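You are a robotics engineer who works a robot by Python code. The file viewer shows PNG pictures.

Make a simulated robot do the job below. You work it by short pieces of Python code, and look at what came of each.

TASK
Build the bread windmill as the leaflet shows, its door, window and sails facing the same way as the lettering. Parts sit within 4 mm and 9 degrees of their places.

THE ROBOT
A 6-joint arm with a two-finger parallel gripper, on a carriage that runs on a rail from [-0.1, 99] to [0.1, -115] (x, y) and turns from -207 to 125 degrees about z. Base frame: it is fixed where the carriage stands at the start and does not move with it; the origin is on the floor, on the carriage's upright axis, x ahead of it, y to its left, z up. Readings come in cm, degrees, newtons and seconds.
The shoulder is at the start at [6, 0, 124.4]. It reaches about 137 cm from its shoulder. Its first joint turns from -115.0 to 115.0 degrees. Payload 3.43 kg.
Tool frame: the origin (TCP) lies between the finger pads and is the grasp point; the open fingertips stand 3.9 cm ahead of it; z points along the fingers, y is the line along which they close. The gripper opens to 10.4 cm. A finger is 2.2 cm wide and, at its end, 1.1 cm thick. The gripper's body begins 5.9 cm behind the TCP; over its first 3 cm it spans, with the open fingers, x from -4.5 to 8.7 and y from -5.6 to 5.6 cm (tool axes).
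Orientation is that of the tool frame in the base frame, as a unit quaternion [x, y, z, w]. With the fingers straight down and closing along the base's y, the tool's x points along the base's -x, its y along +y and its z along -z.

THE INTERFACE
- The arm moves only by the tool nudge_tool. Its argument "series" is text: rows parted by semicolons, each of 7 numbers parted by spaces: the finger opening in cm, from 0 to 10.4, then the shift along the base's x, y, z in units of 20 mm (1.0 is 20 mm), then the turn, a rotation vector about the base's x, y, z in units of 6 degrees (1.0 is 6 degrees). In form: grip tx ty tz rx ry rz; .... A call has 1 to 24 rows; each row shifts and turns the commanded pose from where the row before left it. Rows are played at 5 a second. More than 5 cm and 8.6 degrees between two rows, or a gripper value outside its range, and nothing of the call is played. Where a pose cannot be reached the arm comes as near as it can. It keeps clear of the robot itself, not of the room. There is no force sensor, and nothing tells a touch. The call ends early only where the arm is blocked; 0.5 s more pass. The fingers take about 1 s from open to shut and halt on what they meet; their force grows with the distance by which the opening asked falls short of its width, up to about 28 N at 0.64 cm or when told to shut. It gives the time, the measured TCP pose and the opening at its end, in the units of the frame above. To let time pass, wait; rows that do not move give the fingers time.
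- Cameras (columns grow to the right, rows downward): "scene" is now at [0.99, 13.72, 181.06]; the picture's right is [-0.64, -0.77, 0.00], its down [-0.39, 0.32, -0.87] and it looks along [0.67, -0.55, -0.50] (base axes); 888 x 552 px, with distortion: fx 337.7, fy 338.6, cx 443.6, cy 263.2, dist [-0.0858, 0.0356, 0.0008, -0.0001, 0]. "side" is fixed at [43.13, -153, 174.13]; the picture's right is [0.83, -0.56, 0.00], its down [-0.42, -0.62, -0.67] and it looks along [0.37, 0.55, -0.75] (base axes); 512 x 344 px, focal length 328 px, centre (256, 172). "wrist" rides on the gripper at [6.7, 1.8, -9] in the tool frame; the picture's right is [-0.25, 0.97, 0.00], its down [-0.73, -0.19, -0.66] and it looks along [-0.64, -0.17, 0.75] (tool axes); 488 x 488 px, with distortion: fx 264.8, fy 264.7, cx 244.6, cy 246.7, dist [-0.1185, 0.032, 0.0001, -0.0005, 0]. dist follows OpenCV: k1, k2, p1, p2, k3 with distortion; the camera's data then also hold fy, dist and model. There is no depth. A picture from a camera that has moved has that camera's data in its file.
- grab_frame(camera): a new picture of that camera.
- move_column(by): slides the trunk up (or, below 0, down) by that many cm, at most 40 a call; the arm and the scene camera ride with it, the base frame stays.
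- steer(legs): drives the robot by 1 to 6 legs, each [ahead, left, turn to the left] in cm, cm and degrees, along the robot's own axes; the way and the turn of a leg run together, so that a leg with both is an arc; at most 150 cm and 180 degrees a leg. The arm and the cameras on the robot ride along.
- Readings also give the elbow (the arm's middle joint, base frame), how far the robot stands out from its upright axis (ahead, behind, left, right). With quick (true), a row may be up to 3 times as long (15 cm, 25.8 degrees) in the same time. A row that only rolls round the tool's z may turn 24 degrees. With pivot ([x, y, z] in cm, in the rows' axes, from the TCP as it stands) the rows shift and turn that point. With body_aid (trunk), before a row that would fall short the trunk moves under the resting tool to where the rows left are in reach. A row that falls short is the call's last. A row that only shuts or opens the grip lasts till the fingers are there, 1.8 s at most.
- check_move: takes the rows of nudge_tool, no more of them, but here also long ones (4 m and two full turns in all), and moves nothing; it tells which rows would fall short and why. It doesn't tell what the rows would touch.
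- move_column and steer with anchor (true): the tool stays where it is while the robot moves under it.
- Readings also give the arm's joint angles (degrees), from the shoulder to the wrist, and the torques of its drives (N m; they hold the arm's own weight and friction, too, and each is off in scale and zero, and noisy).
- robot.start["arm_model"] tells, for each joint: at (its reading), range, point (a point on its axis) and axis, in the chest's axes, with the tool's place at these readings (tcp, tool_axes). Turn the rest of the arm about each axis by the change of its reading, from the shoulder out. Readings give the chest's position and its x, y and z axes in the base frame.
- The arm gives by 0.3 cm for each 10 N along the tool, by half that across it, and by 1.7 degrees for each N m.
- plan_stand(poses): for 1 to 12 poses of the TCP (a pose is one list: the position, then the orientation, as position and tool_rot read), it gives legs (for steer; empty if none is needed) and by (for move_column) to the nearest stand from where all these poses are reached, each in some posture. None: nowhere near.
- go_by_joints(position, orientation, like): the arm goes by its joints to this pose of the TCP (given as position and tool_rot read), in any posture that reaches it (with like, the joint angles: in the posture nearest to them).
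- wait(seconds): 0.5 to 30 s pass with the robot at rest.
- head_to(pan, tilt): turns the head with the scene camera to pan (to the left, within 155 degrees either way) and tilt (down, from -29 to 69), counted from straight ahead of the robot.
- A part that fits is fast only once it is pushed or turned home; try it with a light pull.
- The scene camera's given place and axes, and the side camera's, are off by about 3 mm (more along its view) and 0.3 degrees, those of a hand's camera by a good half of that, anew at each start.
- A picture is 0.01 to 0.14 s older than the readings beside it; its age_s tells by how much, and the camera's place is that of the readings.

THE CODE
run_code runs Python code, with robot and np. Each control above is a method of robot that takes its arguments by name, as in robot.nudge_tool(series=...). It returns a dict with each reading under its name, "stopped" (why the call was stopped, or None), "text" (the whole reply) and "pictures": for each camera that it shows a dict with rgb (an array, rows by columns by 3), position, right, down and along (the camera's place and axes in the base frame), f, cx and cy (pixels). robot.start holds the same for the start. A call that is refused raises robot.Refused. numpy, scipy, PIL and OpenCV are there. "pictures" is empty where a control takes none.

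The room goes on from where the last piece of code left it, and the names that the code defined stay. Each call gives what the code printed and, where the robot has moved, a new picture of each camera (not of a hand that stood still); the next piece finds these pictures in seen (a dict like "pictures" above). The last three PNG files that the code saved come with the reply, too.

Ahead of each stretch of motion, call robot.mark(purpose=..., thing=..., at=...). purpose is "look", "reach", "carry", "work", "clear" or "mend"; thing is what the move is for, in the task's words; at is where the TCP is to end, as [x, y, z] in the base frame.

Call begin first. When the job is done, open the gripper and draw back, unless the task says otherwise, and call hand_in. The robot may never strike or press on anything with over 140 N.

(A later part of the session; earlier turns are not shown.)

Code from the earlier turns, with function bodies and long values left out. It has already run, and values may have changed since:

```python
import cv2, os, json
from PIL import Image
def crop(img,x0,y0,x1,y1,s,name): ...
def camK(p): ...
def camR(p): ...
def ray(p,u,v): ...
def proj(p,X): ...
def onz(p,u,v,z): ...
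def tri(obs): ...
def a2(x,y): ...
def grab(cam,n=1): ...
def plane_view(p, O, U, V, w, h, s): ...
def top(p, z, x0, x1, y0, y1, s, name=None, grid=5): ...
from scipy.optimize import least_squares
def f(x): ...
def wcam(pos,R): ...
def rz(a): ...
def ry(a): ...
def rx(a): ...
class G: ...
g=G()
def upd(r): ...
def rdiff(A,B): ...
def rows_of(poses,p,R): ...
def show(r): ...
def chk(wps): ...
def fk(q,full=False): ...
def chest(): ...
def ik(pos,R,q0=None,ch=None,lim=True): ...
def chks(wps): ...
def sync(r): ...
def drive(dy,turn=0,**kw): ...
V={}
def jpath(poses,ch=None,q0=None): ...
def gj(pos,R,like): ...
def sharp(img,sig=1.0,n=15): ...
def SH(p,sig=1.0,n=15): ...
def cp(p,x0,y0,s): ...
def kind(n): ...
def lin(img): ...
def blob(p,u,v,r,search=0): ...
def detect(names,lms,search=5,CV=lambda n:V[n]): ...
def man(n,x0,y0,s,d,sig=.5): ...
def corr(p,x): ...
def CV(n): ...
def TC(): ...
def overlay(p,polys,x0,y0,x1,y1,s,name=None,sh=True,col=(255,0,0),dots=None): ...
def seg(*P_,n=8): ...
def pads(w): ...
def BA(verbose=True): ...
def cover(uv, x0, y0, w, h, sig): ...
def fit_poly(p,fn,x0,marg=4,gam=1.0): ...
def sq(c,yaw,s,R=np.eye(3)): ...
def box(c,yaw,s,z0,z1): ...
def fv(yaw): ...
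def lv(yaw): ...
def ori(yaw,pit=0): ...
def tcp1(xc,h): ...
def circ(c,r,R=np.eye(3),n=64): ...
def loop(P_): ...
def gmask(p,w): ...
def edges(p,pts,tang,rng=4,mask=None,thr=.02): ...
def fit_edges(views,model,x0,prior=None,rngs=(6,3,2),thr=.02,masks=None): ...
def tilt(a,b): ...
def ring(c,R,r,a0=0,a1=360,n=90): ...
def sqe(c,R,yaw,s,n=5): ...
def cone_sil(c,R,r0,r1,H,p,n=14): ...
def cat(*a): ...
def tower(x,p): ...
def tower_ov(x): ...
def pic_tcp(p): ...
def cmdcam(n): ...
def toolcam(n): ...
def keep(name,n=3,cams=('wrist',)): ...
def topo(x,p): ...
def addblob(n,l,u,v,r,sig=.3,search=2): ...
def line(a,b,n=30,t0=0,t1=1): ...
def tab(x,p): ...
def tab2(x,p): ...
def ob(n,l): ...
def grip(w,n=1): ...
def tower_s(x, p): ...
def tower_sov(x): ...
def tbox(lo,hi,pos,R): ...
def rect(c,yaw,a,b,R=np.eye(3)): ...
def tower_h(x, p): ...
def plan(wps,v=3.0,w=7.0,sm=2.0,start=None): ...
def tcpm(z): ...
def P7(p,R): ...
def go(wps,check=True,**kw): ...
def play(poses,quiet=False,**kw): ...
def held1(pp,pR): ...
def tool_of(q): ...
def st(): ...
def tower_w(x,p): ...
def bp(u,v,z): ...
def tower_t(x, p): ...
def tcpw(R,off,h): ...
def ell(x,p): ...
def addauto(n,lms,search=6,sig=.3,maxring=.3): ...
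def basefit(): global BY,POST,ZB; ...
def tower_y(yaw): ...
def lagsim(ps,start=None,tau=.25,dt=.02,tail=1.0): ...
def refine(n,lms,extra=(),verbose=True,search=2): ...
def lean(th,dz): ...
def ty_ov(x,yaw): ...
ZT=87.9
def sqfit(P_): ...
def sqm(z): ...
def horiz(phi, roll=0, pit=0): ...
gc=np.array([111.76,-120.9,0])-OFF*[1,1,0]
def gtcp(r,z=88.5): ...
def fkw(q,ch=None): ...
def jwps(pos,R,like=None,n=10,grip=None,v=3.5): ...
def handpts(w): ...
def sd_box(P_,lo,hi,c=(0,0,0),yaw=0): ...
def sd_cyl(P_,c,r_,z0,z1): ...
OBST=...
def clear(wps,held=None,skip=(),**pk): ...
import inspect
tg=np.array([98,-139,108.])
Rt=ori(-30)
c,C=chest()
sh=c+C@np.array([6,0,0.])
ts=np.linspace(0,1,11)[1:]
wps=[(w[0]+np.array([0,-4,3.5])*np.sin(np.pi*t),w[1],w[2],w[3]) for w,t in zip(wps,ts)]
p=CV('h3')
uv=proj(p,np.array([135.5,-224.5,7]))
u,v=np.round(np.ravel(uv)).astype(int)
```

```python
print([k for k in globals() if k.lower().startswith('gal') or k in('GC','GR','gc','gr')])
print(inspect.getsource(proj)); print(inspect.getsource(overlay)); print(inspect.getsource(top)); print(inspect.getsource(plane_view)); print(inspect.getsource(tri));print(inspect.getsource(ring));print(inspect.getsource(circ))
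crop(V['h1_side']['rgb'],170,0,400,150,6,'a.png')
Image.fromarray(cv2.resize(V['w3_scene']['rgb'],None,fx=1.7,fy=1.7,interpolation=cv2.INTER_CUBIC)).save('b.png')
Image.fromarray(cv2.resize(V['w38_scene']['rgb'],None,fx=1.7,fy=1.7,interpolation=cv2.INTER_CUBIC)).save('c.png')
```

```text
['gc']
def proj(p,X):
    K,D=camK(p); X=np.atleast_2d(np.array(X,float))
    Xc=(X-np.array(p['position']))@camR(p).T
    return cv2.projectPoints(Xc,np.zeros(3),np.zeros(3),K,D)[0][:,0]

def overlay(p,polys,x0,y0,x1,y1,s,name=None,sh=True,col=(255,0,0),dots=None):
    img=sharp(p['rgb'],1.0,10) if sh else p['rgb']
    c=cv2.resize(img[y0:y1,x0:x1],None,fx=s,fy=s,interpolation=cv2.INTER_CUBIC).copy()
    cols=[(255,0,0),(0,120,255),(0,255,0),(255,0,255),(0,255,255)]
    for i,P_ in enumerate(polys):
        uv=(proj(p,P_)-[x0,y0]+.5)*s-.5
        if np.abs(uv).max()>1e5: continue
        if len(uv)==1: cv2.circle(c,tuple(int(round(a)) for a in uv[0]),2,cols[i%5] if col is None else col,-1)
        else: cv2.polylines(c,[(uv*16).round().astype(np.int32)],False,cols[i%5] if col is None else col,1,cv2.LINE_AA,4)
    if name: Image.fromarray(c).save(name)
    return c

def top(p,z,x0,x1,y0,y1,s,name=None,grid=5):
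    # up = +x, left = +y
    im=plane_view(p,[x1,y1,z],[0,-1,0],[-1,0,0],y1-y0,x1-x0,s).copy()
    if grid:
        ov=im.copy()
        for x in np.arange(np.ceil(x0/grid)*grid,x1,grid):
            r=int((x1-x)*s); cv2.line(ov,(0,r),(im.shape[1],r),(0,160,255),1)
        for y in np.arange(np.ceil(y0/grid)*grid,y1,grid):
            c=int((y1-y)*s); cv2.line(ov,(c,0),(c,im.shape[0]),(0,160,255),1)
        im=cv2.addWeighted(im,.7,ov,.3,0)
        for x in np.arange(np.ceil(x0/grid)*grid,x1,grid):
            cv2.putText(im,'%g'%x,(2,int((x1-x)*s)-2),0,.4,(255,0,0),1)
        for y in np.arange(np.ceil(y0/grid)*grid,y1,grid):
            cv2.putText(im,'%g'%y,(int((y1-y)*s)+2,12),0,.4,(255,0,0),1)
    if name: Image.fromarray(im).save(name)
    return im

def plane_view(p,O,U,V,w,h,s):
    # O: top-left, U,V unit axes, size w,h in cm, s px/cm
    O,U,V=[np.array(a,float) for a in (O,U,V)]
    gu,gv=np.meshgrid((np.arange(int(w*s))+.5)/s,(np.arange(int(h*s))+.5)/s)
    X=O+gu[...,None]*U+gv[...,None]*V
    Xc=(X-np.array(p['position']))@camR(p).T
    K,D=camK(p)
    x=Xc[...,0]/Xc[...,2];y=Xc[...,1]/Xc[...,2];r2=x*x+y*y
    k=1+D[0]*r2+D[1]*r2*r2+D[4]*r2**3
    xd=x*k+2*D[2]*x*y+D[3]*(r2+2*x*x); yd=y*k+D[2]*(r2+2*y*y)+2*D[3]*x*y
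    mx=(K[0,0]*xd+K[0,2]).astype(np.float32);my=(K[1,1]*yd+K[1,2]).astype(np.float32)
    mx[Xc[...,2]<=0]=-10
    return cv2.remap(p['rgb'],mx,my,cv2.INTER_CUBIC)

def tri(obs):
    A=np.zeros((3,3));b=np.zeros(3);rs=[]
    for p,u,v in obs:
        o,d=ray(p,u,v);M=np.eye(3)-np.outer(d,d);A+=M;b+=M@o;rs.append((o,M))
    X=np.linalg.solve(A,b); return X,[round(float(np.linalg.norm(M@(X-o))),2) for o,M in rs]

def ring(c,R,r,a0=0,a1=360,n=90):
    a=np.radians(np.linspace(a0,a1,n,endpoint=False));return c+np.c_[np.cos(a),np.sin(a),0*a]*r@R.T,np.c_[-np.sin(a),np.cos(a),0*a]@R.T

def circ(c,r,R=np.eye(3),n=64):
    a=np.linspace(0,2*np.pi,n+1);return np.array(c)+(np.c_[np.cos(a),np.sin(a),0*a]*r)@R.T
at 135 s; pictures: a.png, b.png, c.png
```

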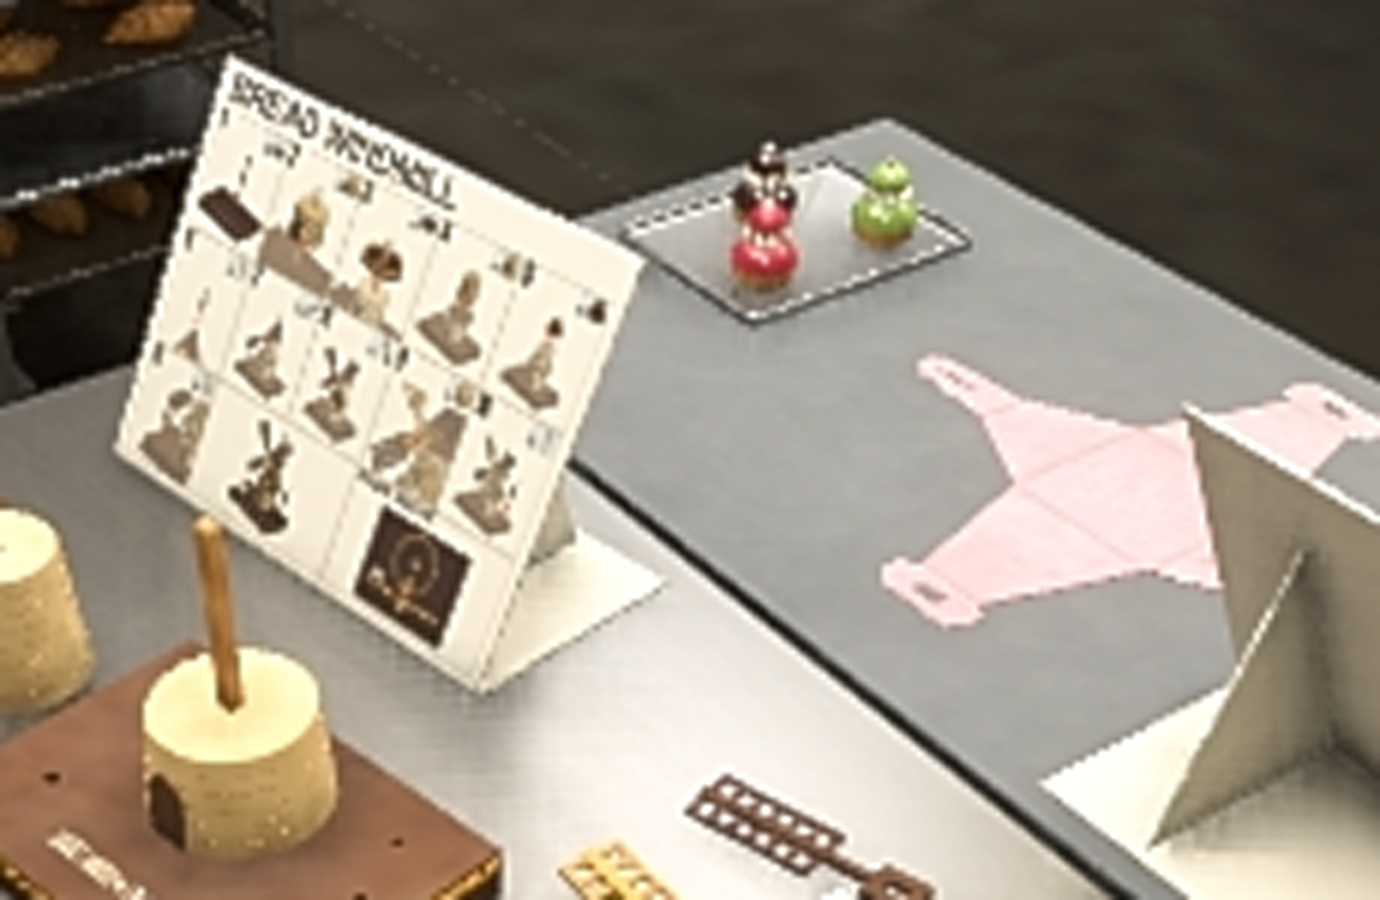

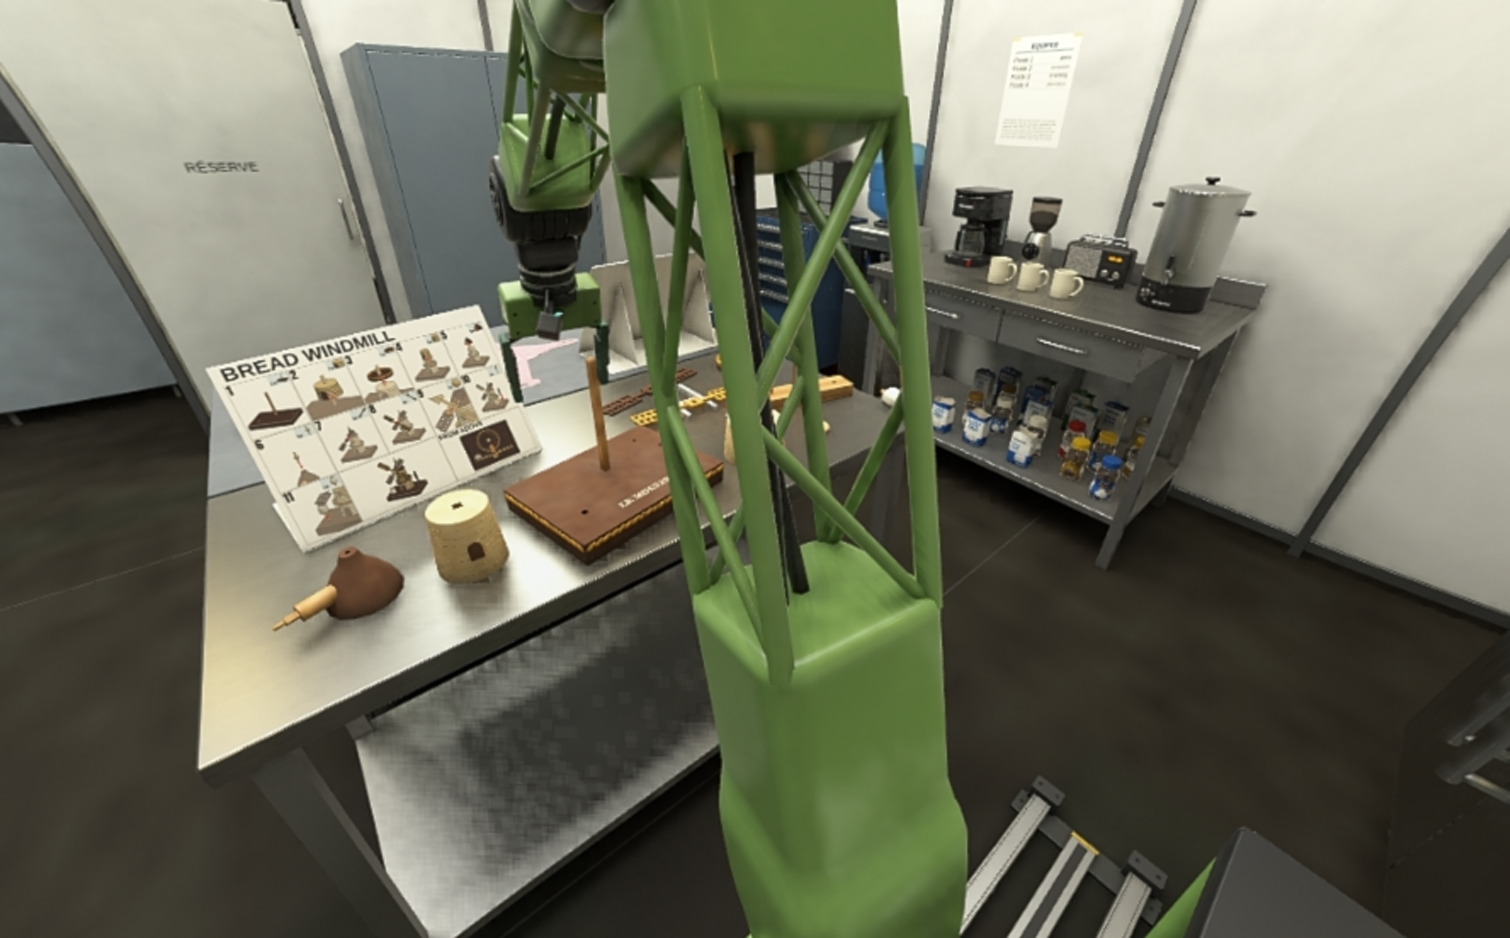

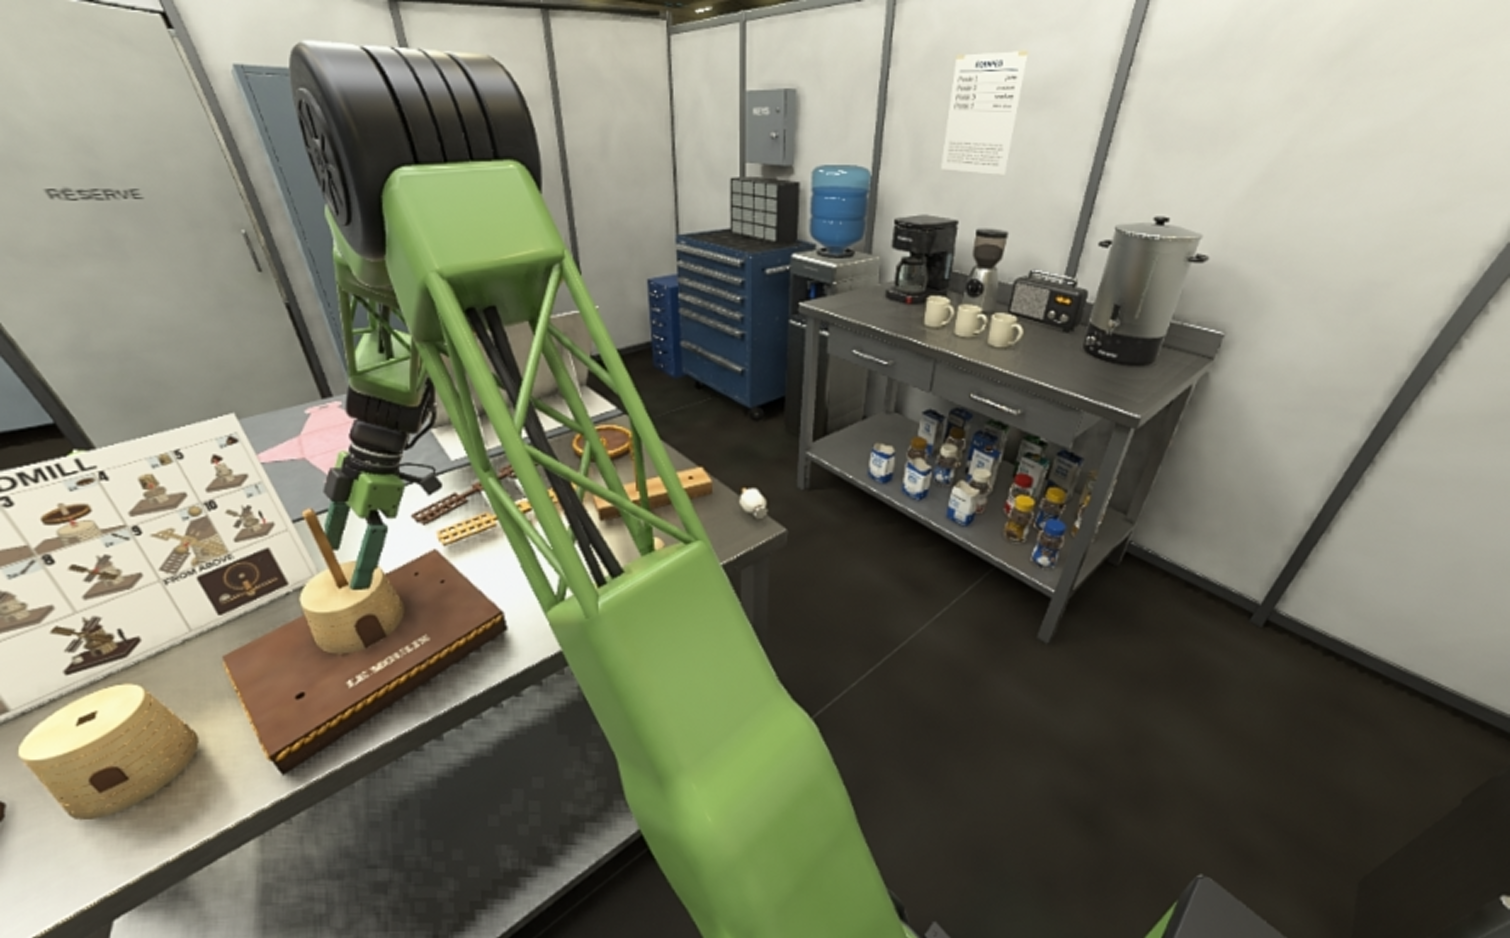

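```python
print(gc)
p=CV('g1')
a=top(p,ZT+1.7,104,122,-128,-110,40,None,grid=1)
p=CV('w5')
b=top(p,90.06,90,120,-115,-75,24,None,grid=5)
Image.fromarray(a).save('a.png');Image.fromarray(b).save('b.png')
```

```text
[ 111.76 -121.12    0.  ]
at 135 s; pictures: a.png, b.png
```

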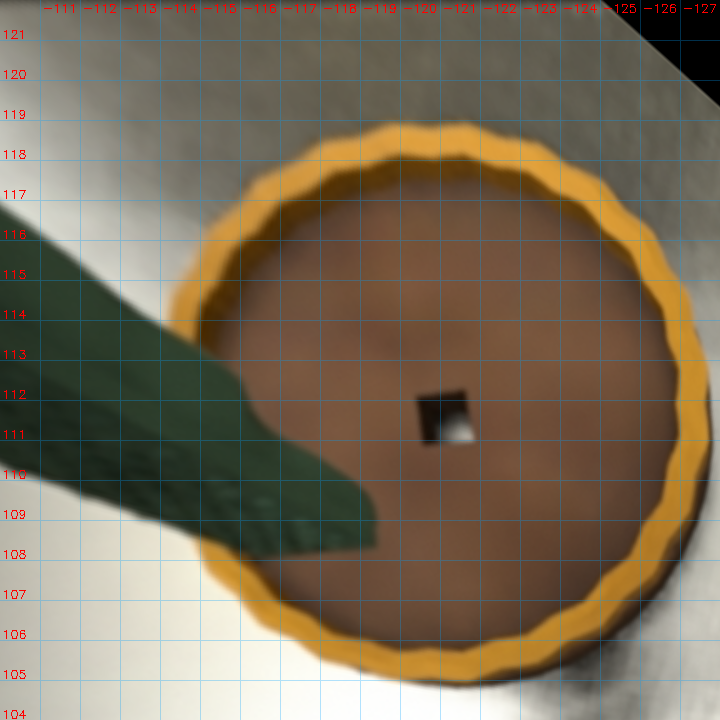

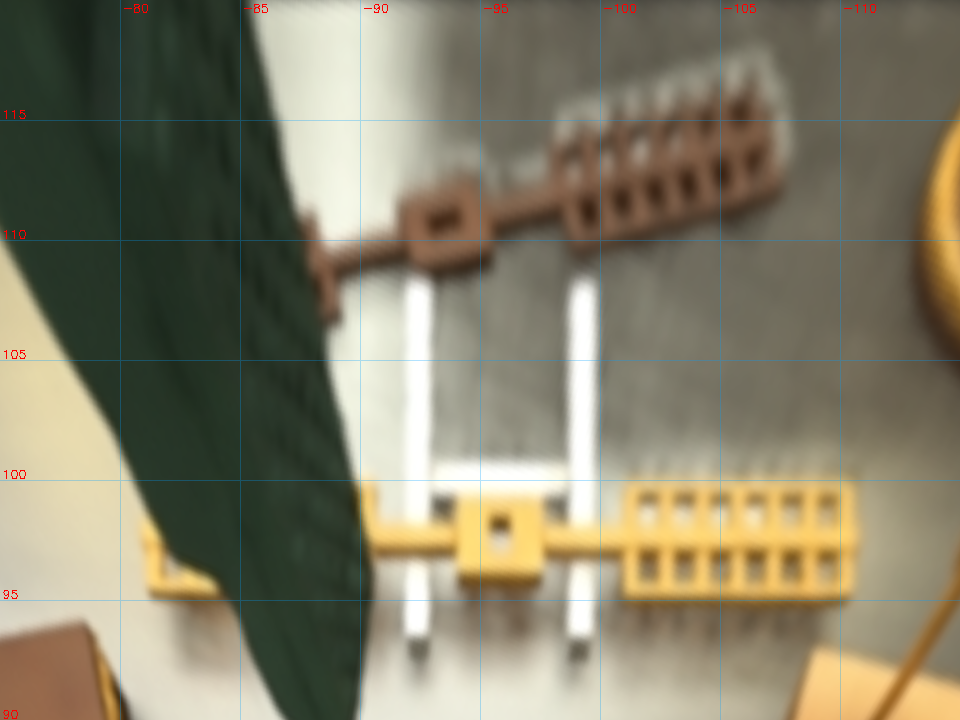

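```python
def gring(x,r=6.65,off=0.0,n=180):
    # x: cx,cy,heading ; upright wheel; off: along normal
    h=np.radians(x[2]);t=np.array([np.cos(h),np.sin(h),0]);nn=np.array([np.sin(h),-np.cos(h),0])
    a=np.linspace(0,2*np.pi,n+1)
    return np.array([x[0],x[1],7.0])+off*nn+r*(np.outer(np.cos(a),t)+np.outer(np.sin(a),[0,0,1]))
pts={'h3':[cp_ for cp_ in [(145+590/14-.5,209+380/14-.5),(145+575/14-.5,209+470/14-.5),(145+530/14-.5,209+565/14-.5),(145+480/14-.5,209+665/14-.5)]],
 'h1_scene':[(350+340/12-.5,270+365/12-.5),(350+400/12-.5,270+440/12-.5),(350+380/12-.5,270+505/12-.5)],
 'h2_scene':[(346+490/14-.5,271+358/14-.5),(346+530/14-.5,271+455/14-.5),(346+428/14-.5,271+570/14-.5)]}
def res(x):
    o=[]
    for k,L in pts.items():
        uv=proj(CV(k),gring(x,n=720))
        for q in L: o.append(np.min(np.linalg.norm(uv-q,axis=1)))
    return o
best=[]
for h0 in (-90,-75,-60,-45,-30):
  for dx in (-3,0,3):
    r=least_squares(res,[135.5+dx,-224.5-dx,h0],diff_step=1e-3);best.append((r.cost,r.x))
best.sort(key=lambda a:a[0])
for b_ in best[:6]: print(np.round(b_[0],2),b_[1])
x=best[0][1];GW=x.copy()
ims=[overlay(CV(k),[gring(x)],*bx,14,sh=False) for k,bx in (('h3',(165,225,200,265)),('h1_scene',(363,286,398,326)),('h2_scene',(363,286,398,326)))]
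Image.fromarray(np.hstack(ims)).save('a.png')
print(np.hypot(x[0]-.1,x[1]+115))
```

```text
0.16 [ 137.17 -225.57  -76.36]
0.17 [ 137.15 -225.56  -76.39]
0.17 [ 137.13 -225.48  -76.09]
0.17 [ 137.12 -225.45  -76.18]
0.17 [ 137.13 -225.5   -76.56]
0.17 [ 137.1  -225.41  -76.11]
176.10500417965702
at 135 s; pictures: a.png
```

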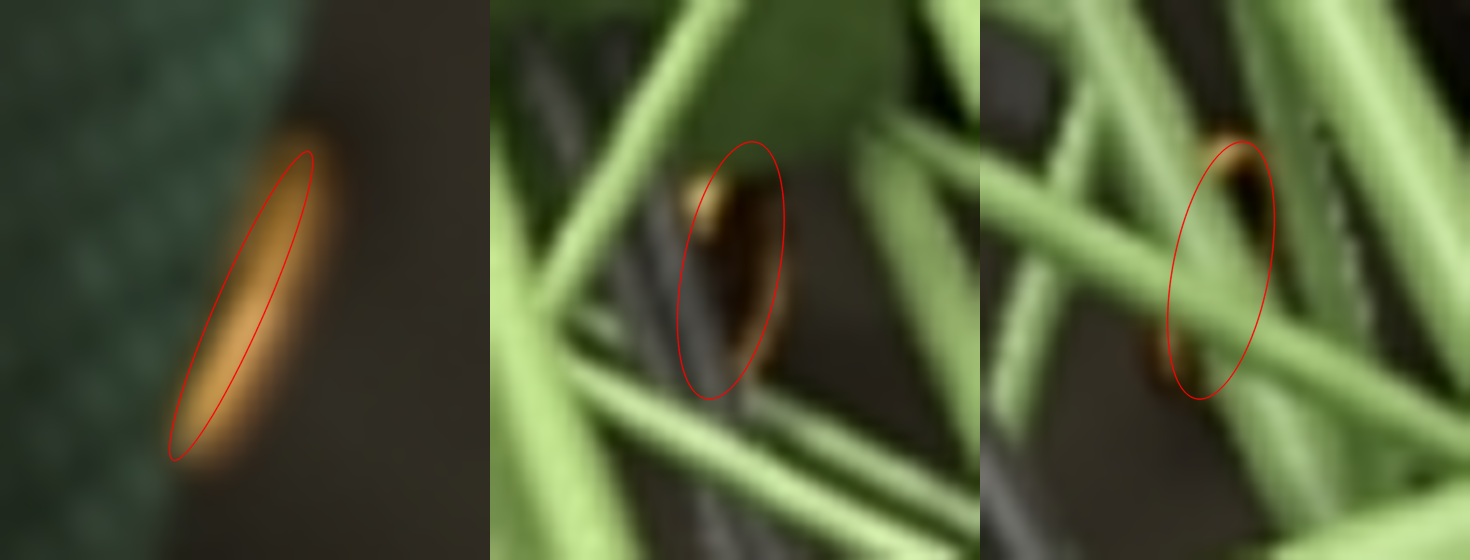

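```python
c0=np.array([0.15,-86.85,0])
dy,tn=10,28
rel=g.pos-c0
end=c0+[0,dy,0]+rz(tn)@rel;print(end)
H=handpts(7.0)
mins={}
for t in np.linspace(0,1,30):
    P_=c0+[0,dy*t,0]+(rz(tn*t)@(rel+H@g.R.T).T).T
    for k,f in OBST.items(): mins[k]=min(mins.get(k,99),float(f(P_).min()))
print({k:round(v,1) for k,v in mins.items()})
```

```text
[111.03 -76.96 108.  ]
{'table': 16.2, 'base': 21.4, 'post': 21.1, 't1': 22.8, 't2': 39.5, 'ears': 14.5, 'holder': 18.0, 'sack': 23.5, 'leaflet': 10.3}
at 135 s; pictures: none, as the robot has not moved
```

```python
robot.mark(purpose='mend',thing='gallery (see if the leaflet stand can serve as a reach aid)',at=[float(a) for a in end])
drive(dy,tn)
keep('h4',n=8,cams=('wrist','scene','side'))
p=CV('h4_scene');u,v=np.round(proj(p,[137,-225.5,7])[0]).astype(int);print(u,v)
overlay(p,[gring(GW)],u-25,v-25,u+25,v+25,18,'a.png',sh=False)
```

```text
drive [0.22, -77.28, 5.3] [111.04, -77.34, 107.88] None 7.01
h4 pic-cmd [ 0.09 -0.1  -0.02] [0.14 0.01 0.16]
519 298
at 137 s; pictures: scene, wrist, side, a.png
```

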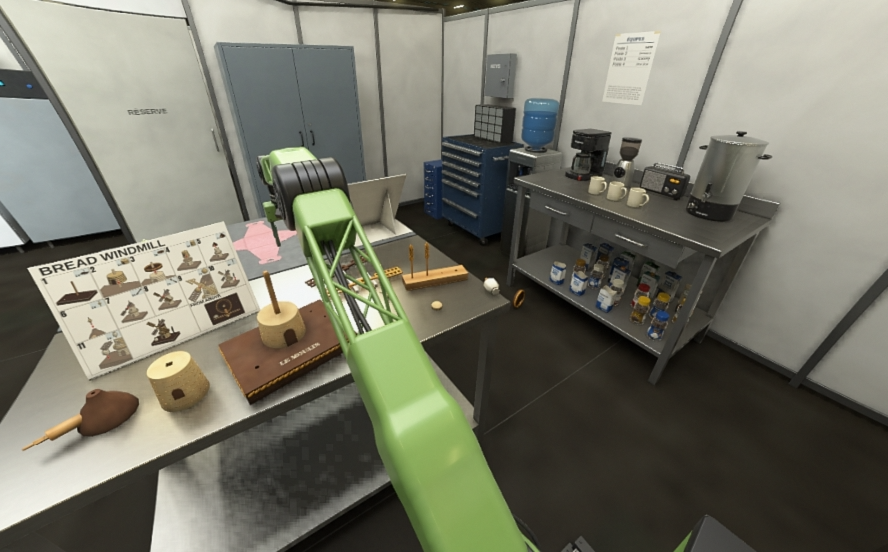

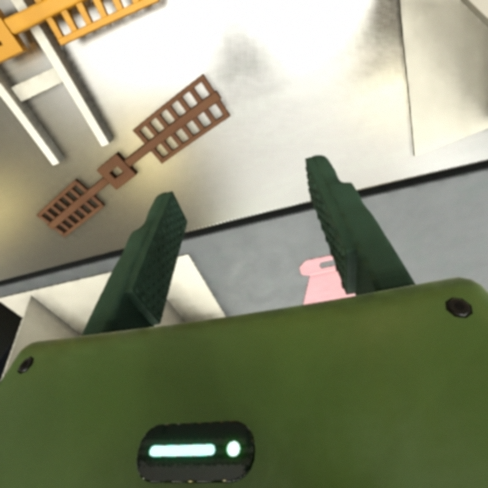

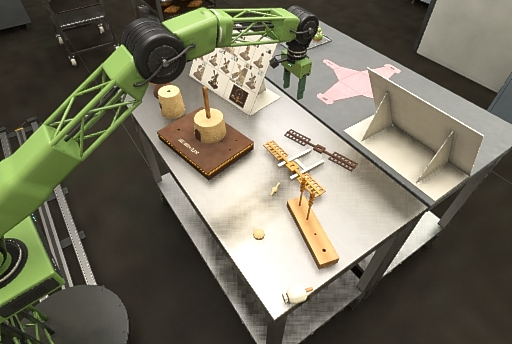

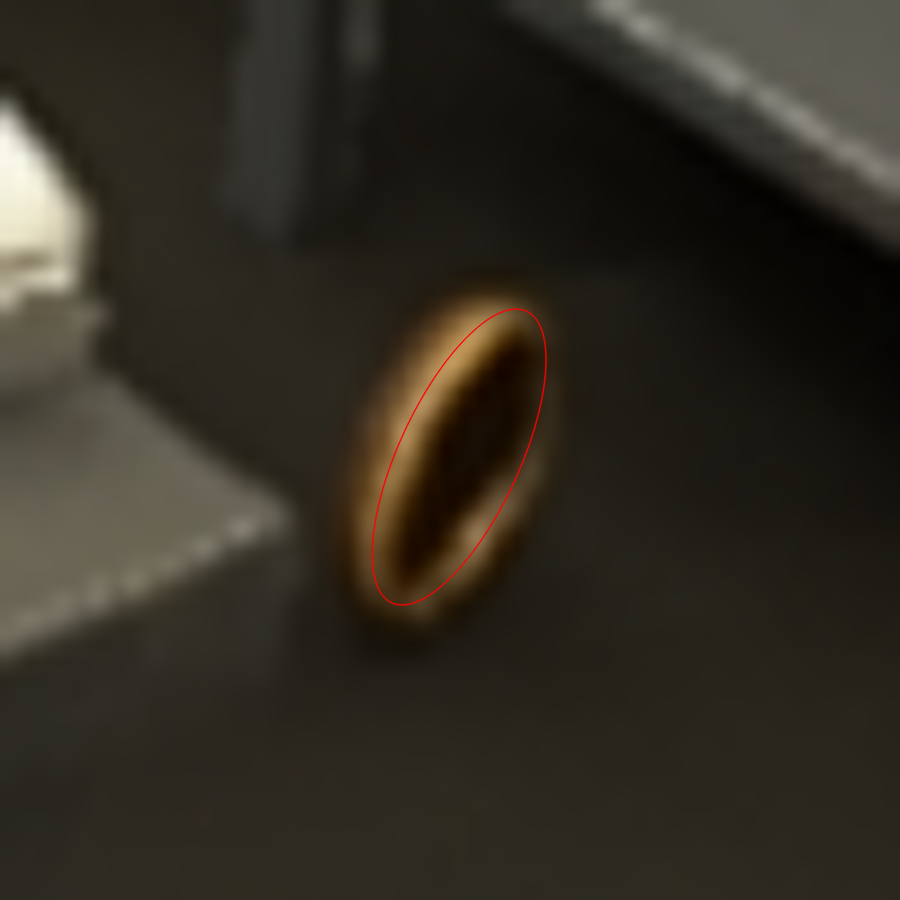

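```python
a=top(CV('h4'),ZT+.15,96,128,-72,-44,25,None,grid=2)
b=top(CV('w20'),ZT+.15,96,128,-72,-44,25,None,grid=2)
Image.fromarray(np.hstack([a,b])).save('a.png')
Image.fromarray(np.hstack([V['w20']['rgb'],V['w30']['rgb'],V['leaf1']['rgb']])).save('b.png')
```

```text
at 137 s; pictures: a.png, b.png
```

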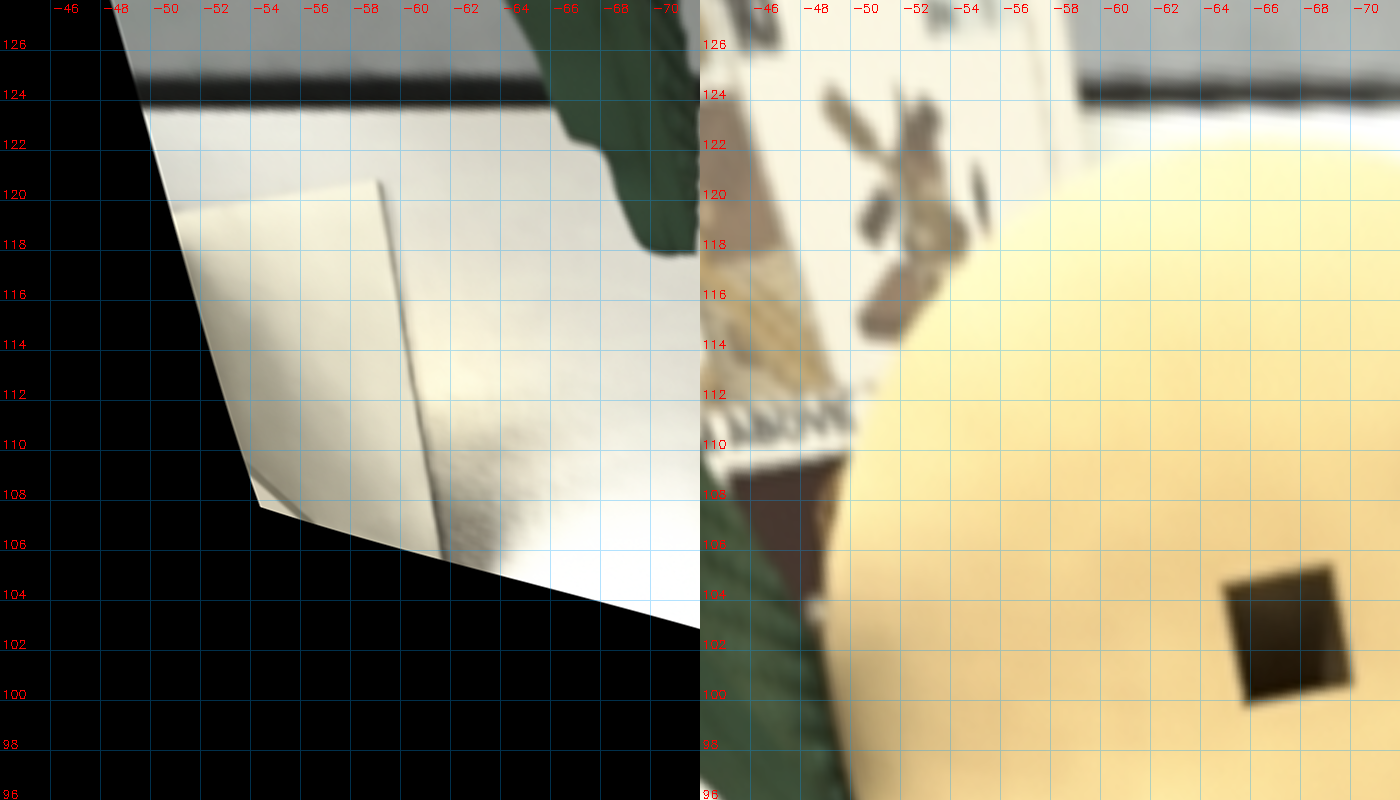

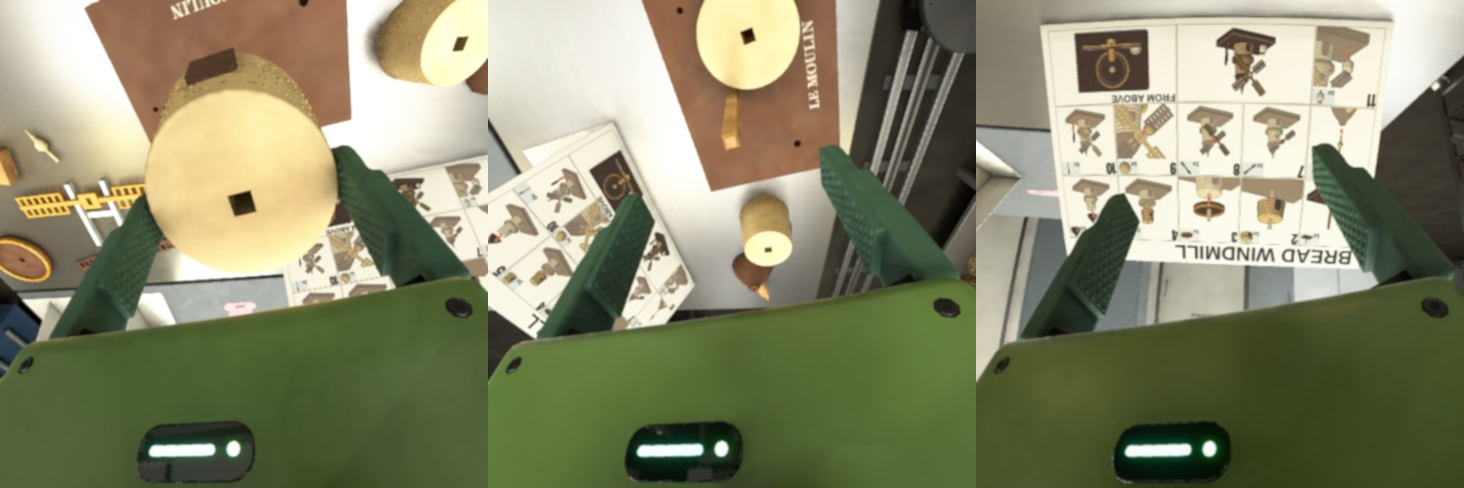

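```python
nL=lv(9.3);fL=fv(9.3)
E=np.array([104.5,-61.8,0])-0.9*fL
tg=E-nL*5.7+[0,0,94.9]
robot.mark(purpose='mend',thing='gallery (light touch on the leaflet stand, to see if it is loose)',at=[float(a) for a in tg])
wps=[(tg+[0,-1,3],ori(9.3),None,3.5),(tg,None,None,1.5)]
clear(wps)
go(wps)
keep('h5',n=4,cams=('wrist','side','scene'));st()
Image.fromarray(cv2.resize(V['h5']['rgb'],None,fx=2.4,fy=2.4,interpolation=cv2.INTER_CUBIC)).save('a.png')
```

```text
9 rows; clearance {'table': (3.11, 2.8), 'leaflet': (0.84, 2.8)}
t 139.9 pos [104.5, -67.68, 94.99] err [-0.03 -0.11  0.09] rot err [-0.11 -0.01 -0.12] grip 7.01 J [0.1, 52.3, 0.0, 69.7, -0.1, 58.1, -3.8] stopped None
h5 pic-cmd [-0.14 -0.27  0.14] [ 0.12 -0.   -0.1 ]
tq [1.22, -76.82, -0.09, -11.0, -0.27, -0.04, 0.08]
at 140 s; pictures: scene, wrist, side, a.png
```

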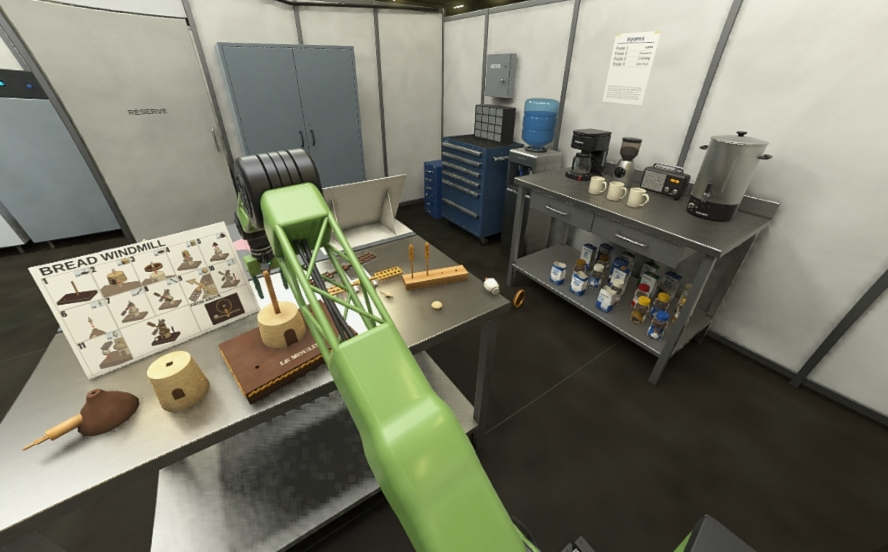

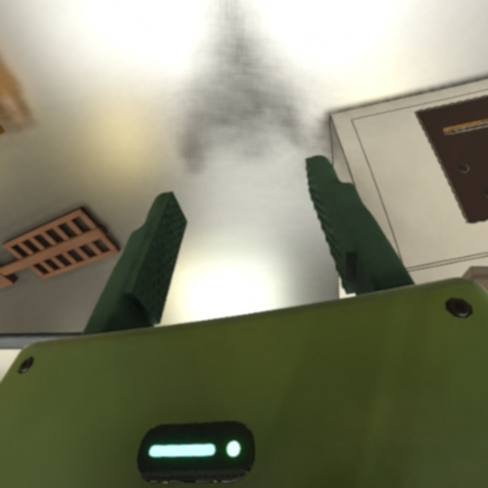

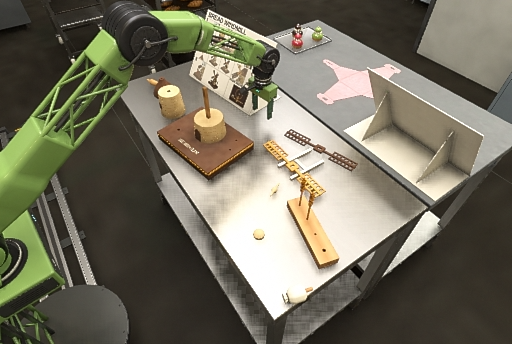

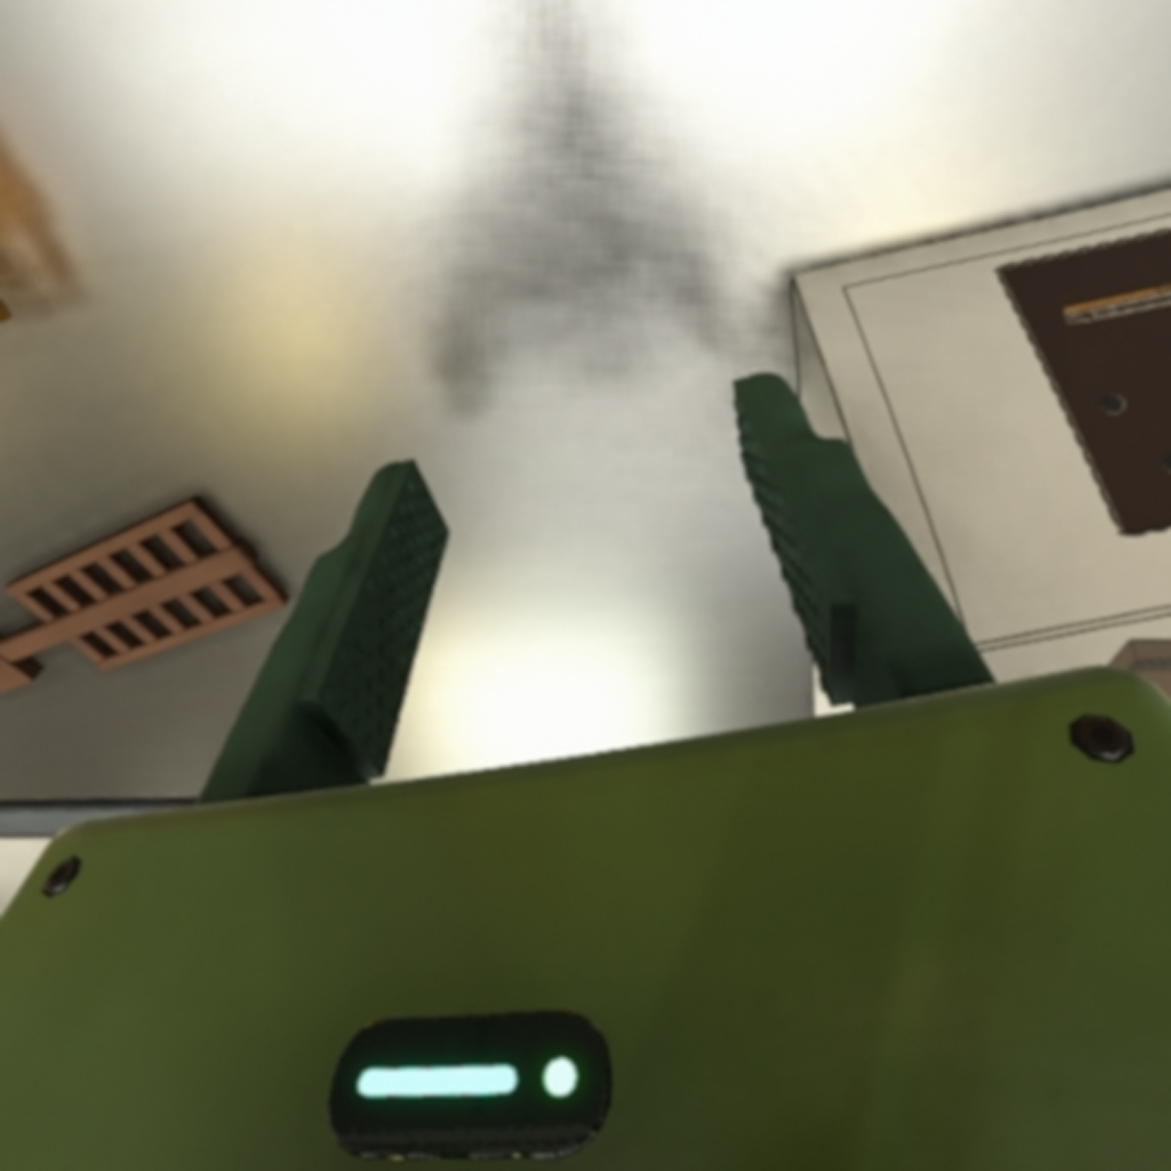

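```python
p=CV('h5');cn=onz(p,792/2.4-.5,274/2.4-.5,ZT+.25);print(cn,(cn-g.mpos)@g.mR)
a,b=tool_of(p) if False else (None,None)
```

```text
[101.63 -62.39  88.15] [1.99 5.7  6.83]
at 140 s; pictures: none, as the robot has not moved
```

```python
grip(8.9,2);st()
keep('h6',n=4,cams=('wrist','side','scene'))
ims=[cv2.resize(V[k]['rgb'][80:260,280:480],None,fx=3.6,fy=3.6,interpolation=cv2.INTER_CUBIC) for k in('h5','h6')]
Image.fromarray(np.hstack(ims)).save('a.png')
def shift(a,b,box):
    x0,y0,x1,y1=box
    A=cv2.cvtColor(V[a]['rgb'][y0:y1,x0:x1],cv2.COLOR_RGB2GRAY).astype(np.float32);B=cv2.cvtColor(V[b]['rgb'][y0:y1,x0:x1],cv2.COLOR_RGB2GRAY).astype(np.float32)
    W=np.eye(2,3,dtype=np.float32);cc,W=cv2.findTransformECC(A,B,W,cv2.MOTION_TRANSLATION);return np.round(W[:,2],2),round(cc,3)
print('leaflet wrist',shift('h5','h6',(410,85,485,200)),'sail wrist',shift('h5','h6',(5,205,60,270)))
print('leaflet scene',shift('h5_scene','h6_scene',(50,240,220,330)),'tower scene',shift('h5_scene','h6_scene',(60,380,220,440)))
```

```text
t 140.6 pos [104.5, -67.66, 94.98] err [-0.03 -0.09  0.08] rot err [-0.11 -0.01 -0.12] grip 8.93 J [0.1, 52.3, 0.0, 69.7, -0.1, 58.1, -3.8] stopped None
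tq [1.66, -76.87, -0.17, -10.91, -0.21, 0.15, 0.07]
h6 pic-cmd [-0.13 -0.25  0.13] [ 0.12  0.   -0.1 ]
leaflet wrist (array([-0.14,  0.01], dtype=float32), 0.999) sail wrist (array([-0.23,  0.02], dtype=float32), 0.989)
leaflet scene (array([ 0.01, -0.04], dtype=float32), 0.999) tower scene (array([-0.15,  0.05], dtype=float32), 0.997)
at 141 s; pictures: scene, wrist, side, a.png
```

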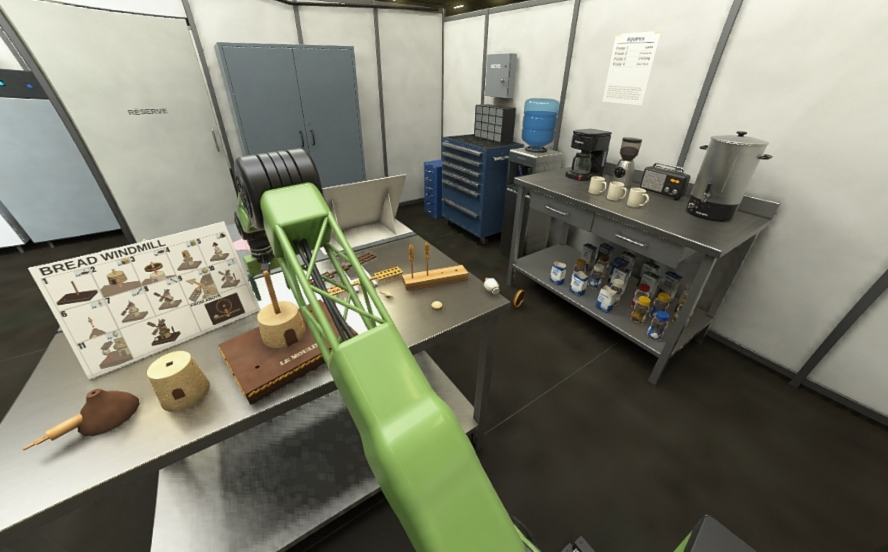

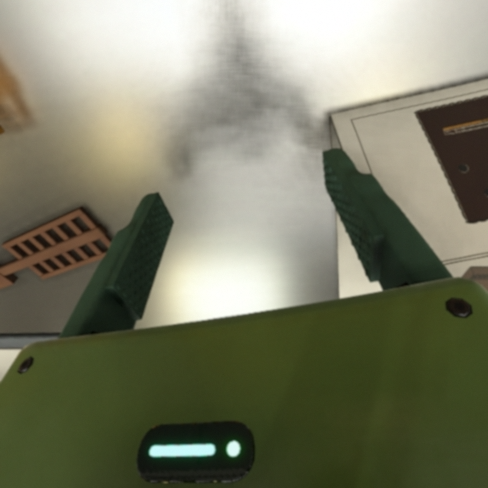

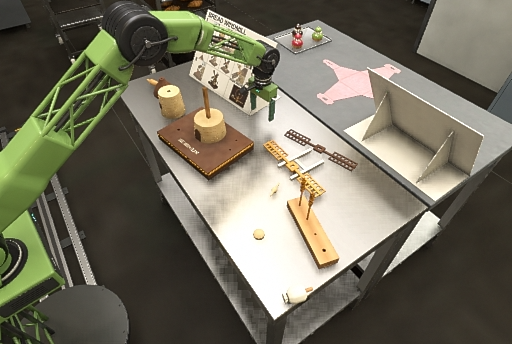

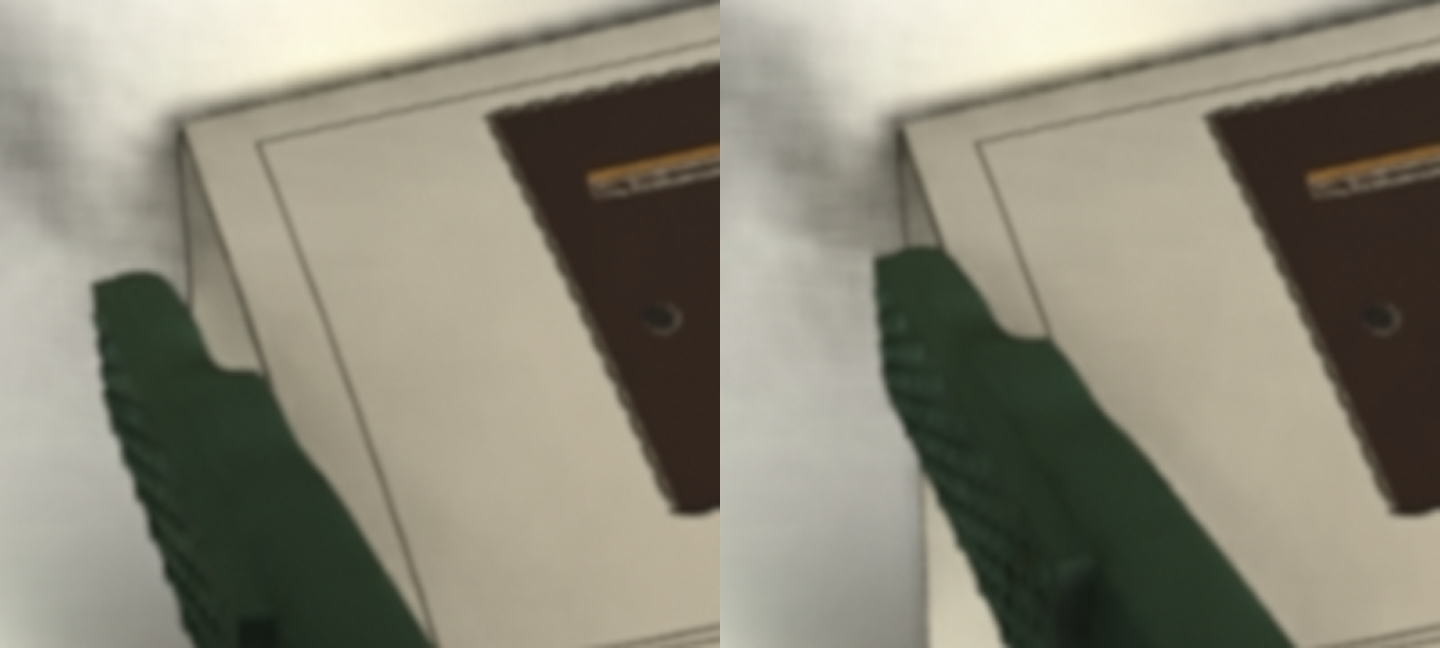

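```python
grip(10.0,2);st()
keep('h7',n=4,cams=('wrist','side','scene'))
ims=[cv2.resize(V[k]['rgb'][80:260,280:480],None,fx=3.6,fy=3.6,interpolation=cv2.INTER_CUBIC) for k in('h6','h7')]
Image.fromarray(np.hstack(ims)).save('a.png')
print('leaflet wrist',shift('h6','h7',(420,85,485,170)),'sail wrist',shift('h6','h7',(5,205,50,260)))
print('leaflet scene',shift('h6_scene','h7_scene',(50,240,220,330)),'tower scene',shift('h6_scene','h7_scene',(60,380,220,440)))
```

```text
t 141.4 pos [104.5, -67.67, 94.98] err [-0.03 -0.1   0.08] rot err [-0.11 -0.01 -0.12] grip 10.0 J [0.2, 52.3, 0.0, 69.7, -0.1, 58.1, -3.8] stopped None
tq [1.74, -76.96, 0.22, -10.49, -0.2, 0.13, 0.12]
h7 pic-cmd [-0.13 -0.26  0.13] [ 0.12 -0.   -0.1 ]
leaflet wrist (array([ 5.98, -1.23], dtype=float32), 0.995) sail wrist (array([ 0.15, -0.03], dtype=float32), 0.995)
leaflet scene (array([-1.34,  0.32], dtype=float32), 0.989) tower scene (array([-0.  ,  0.02], dtype=float32), 1.0)
at 141 s; pictures: scene, wrist, side, a.png
```

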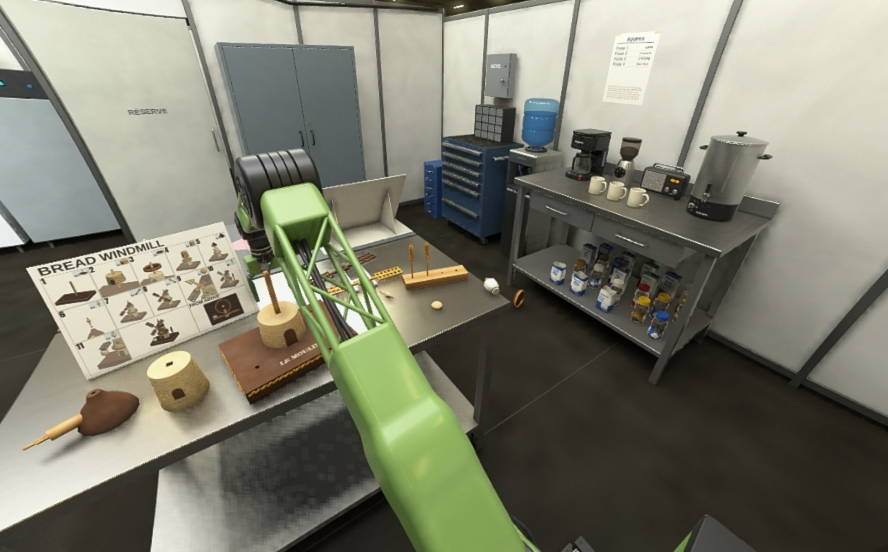

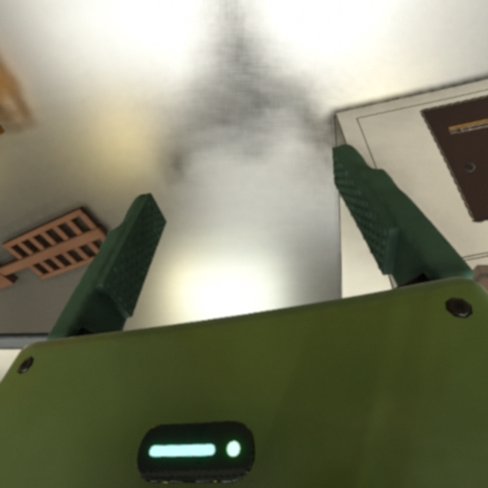

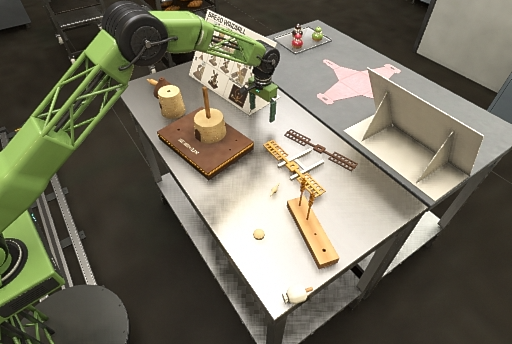

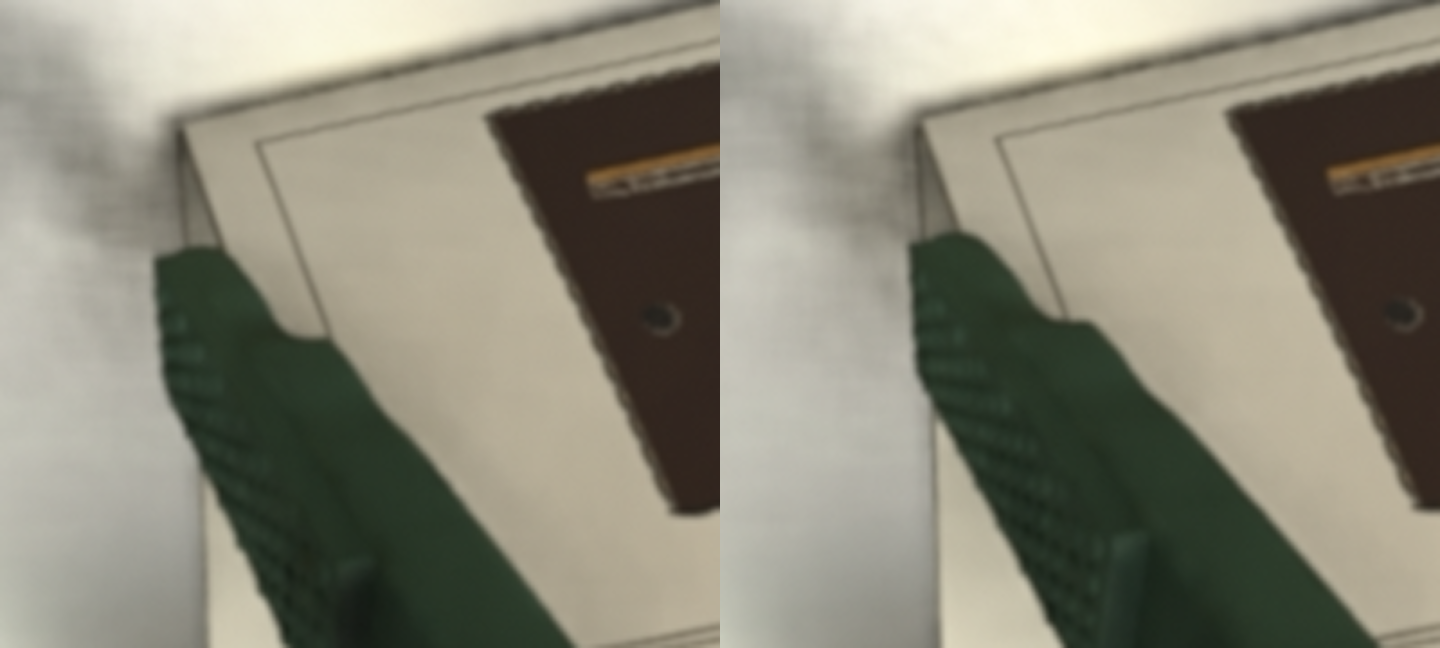

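```python
crop(sharp(V['leaf1']['rgb'],1.0,10),40,0,440,300,3,'a.png')
crop(V['h4_scene']['rgb'],15,205,275,395,5,'b.png')
crop(V['h4_side']['rgb'],180,0,300,125,8,'c.png')
```

```text
at 141 s; pictures: a.png, b.png, c.png
```

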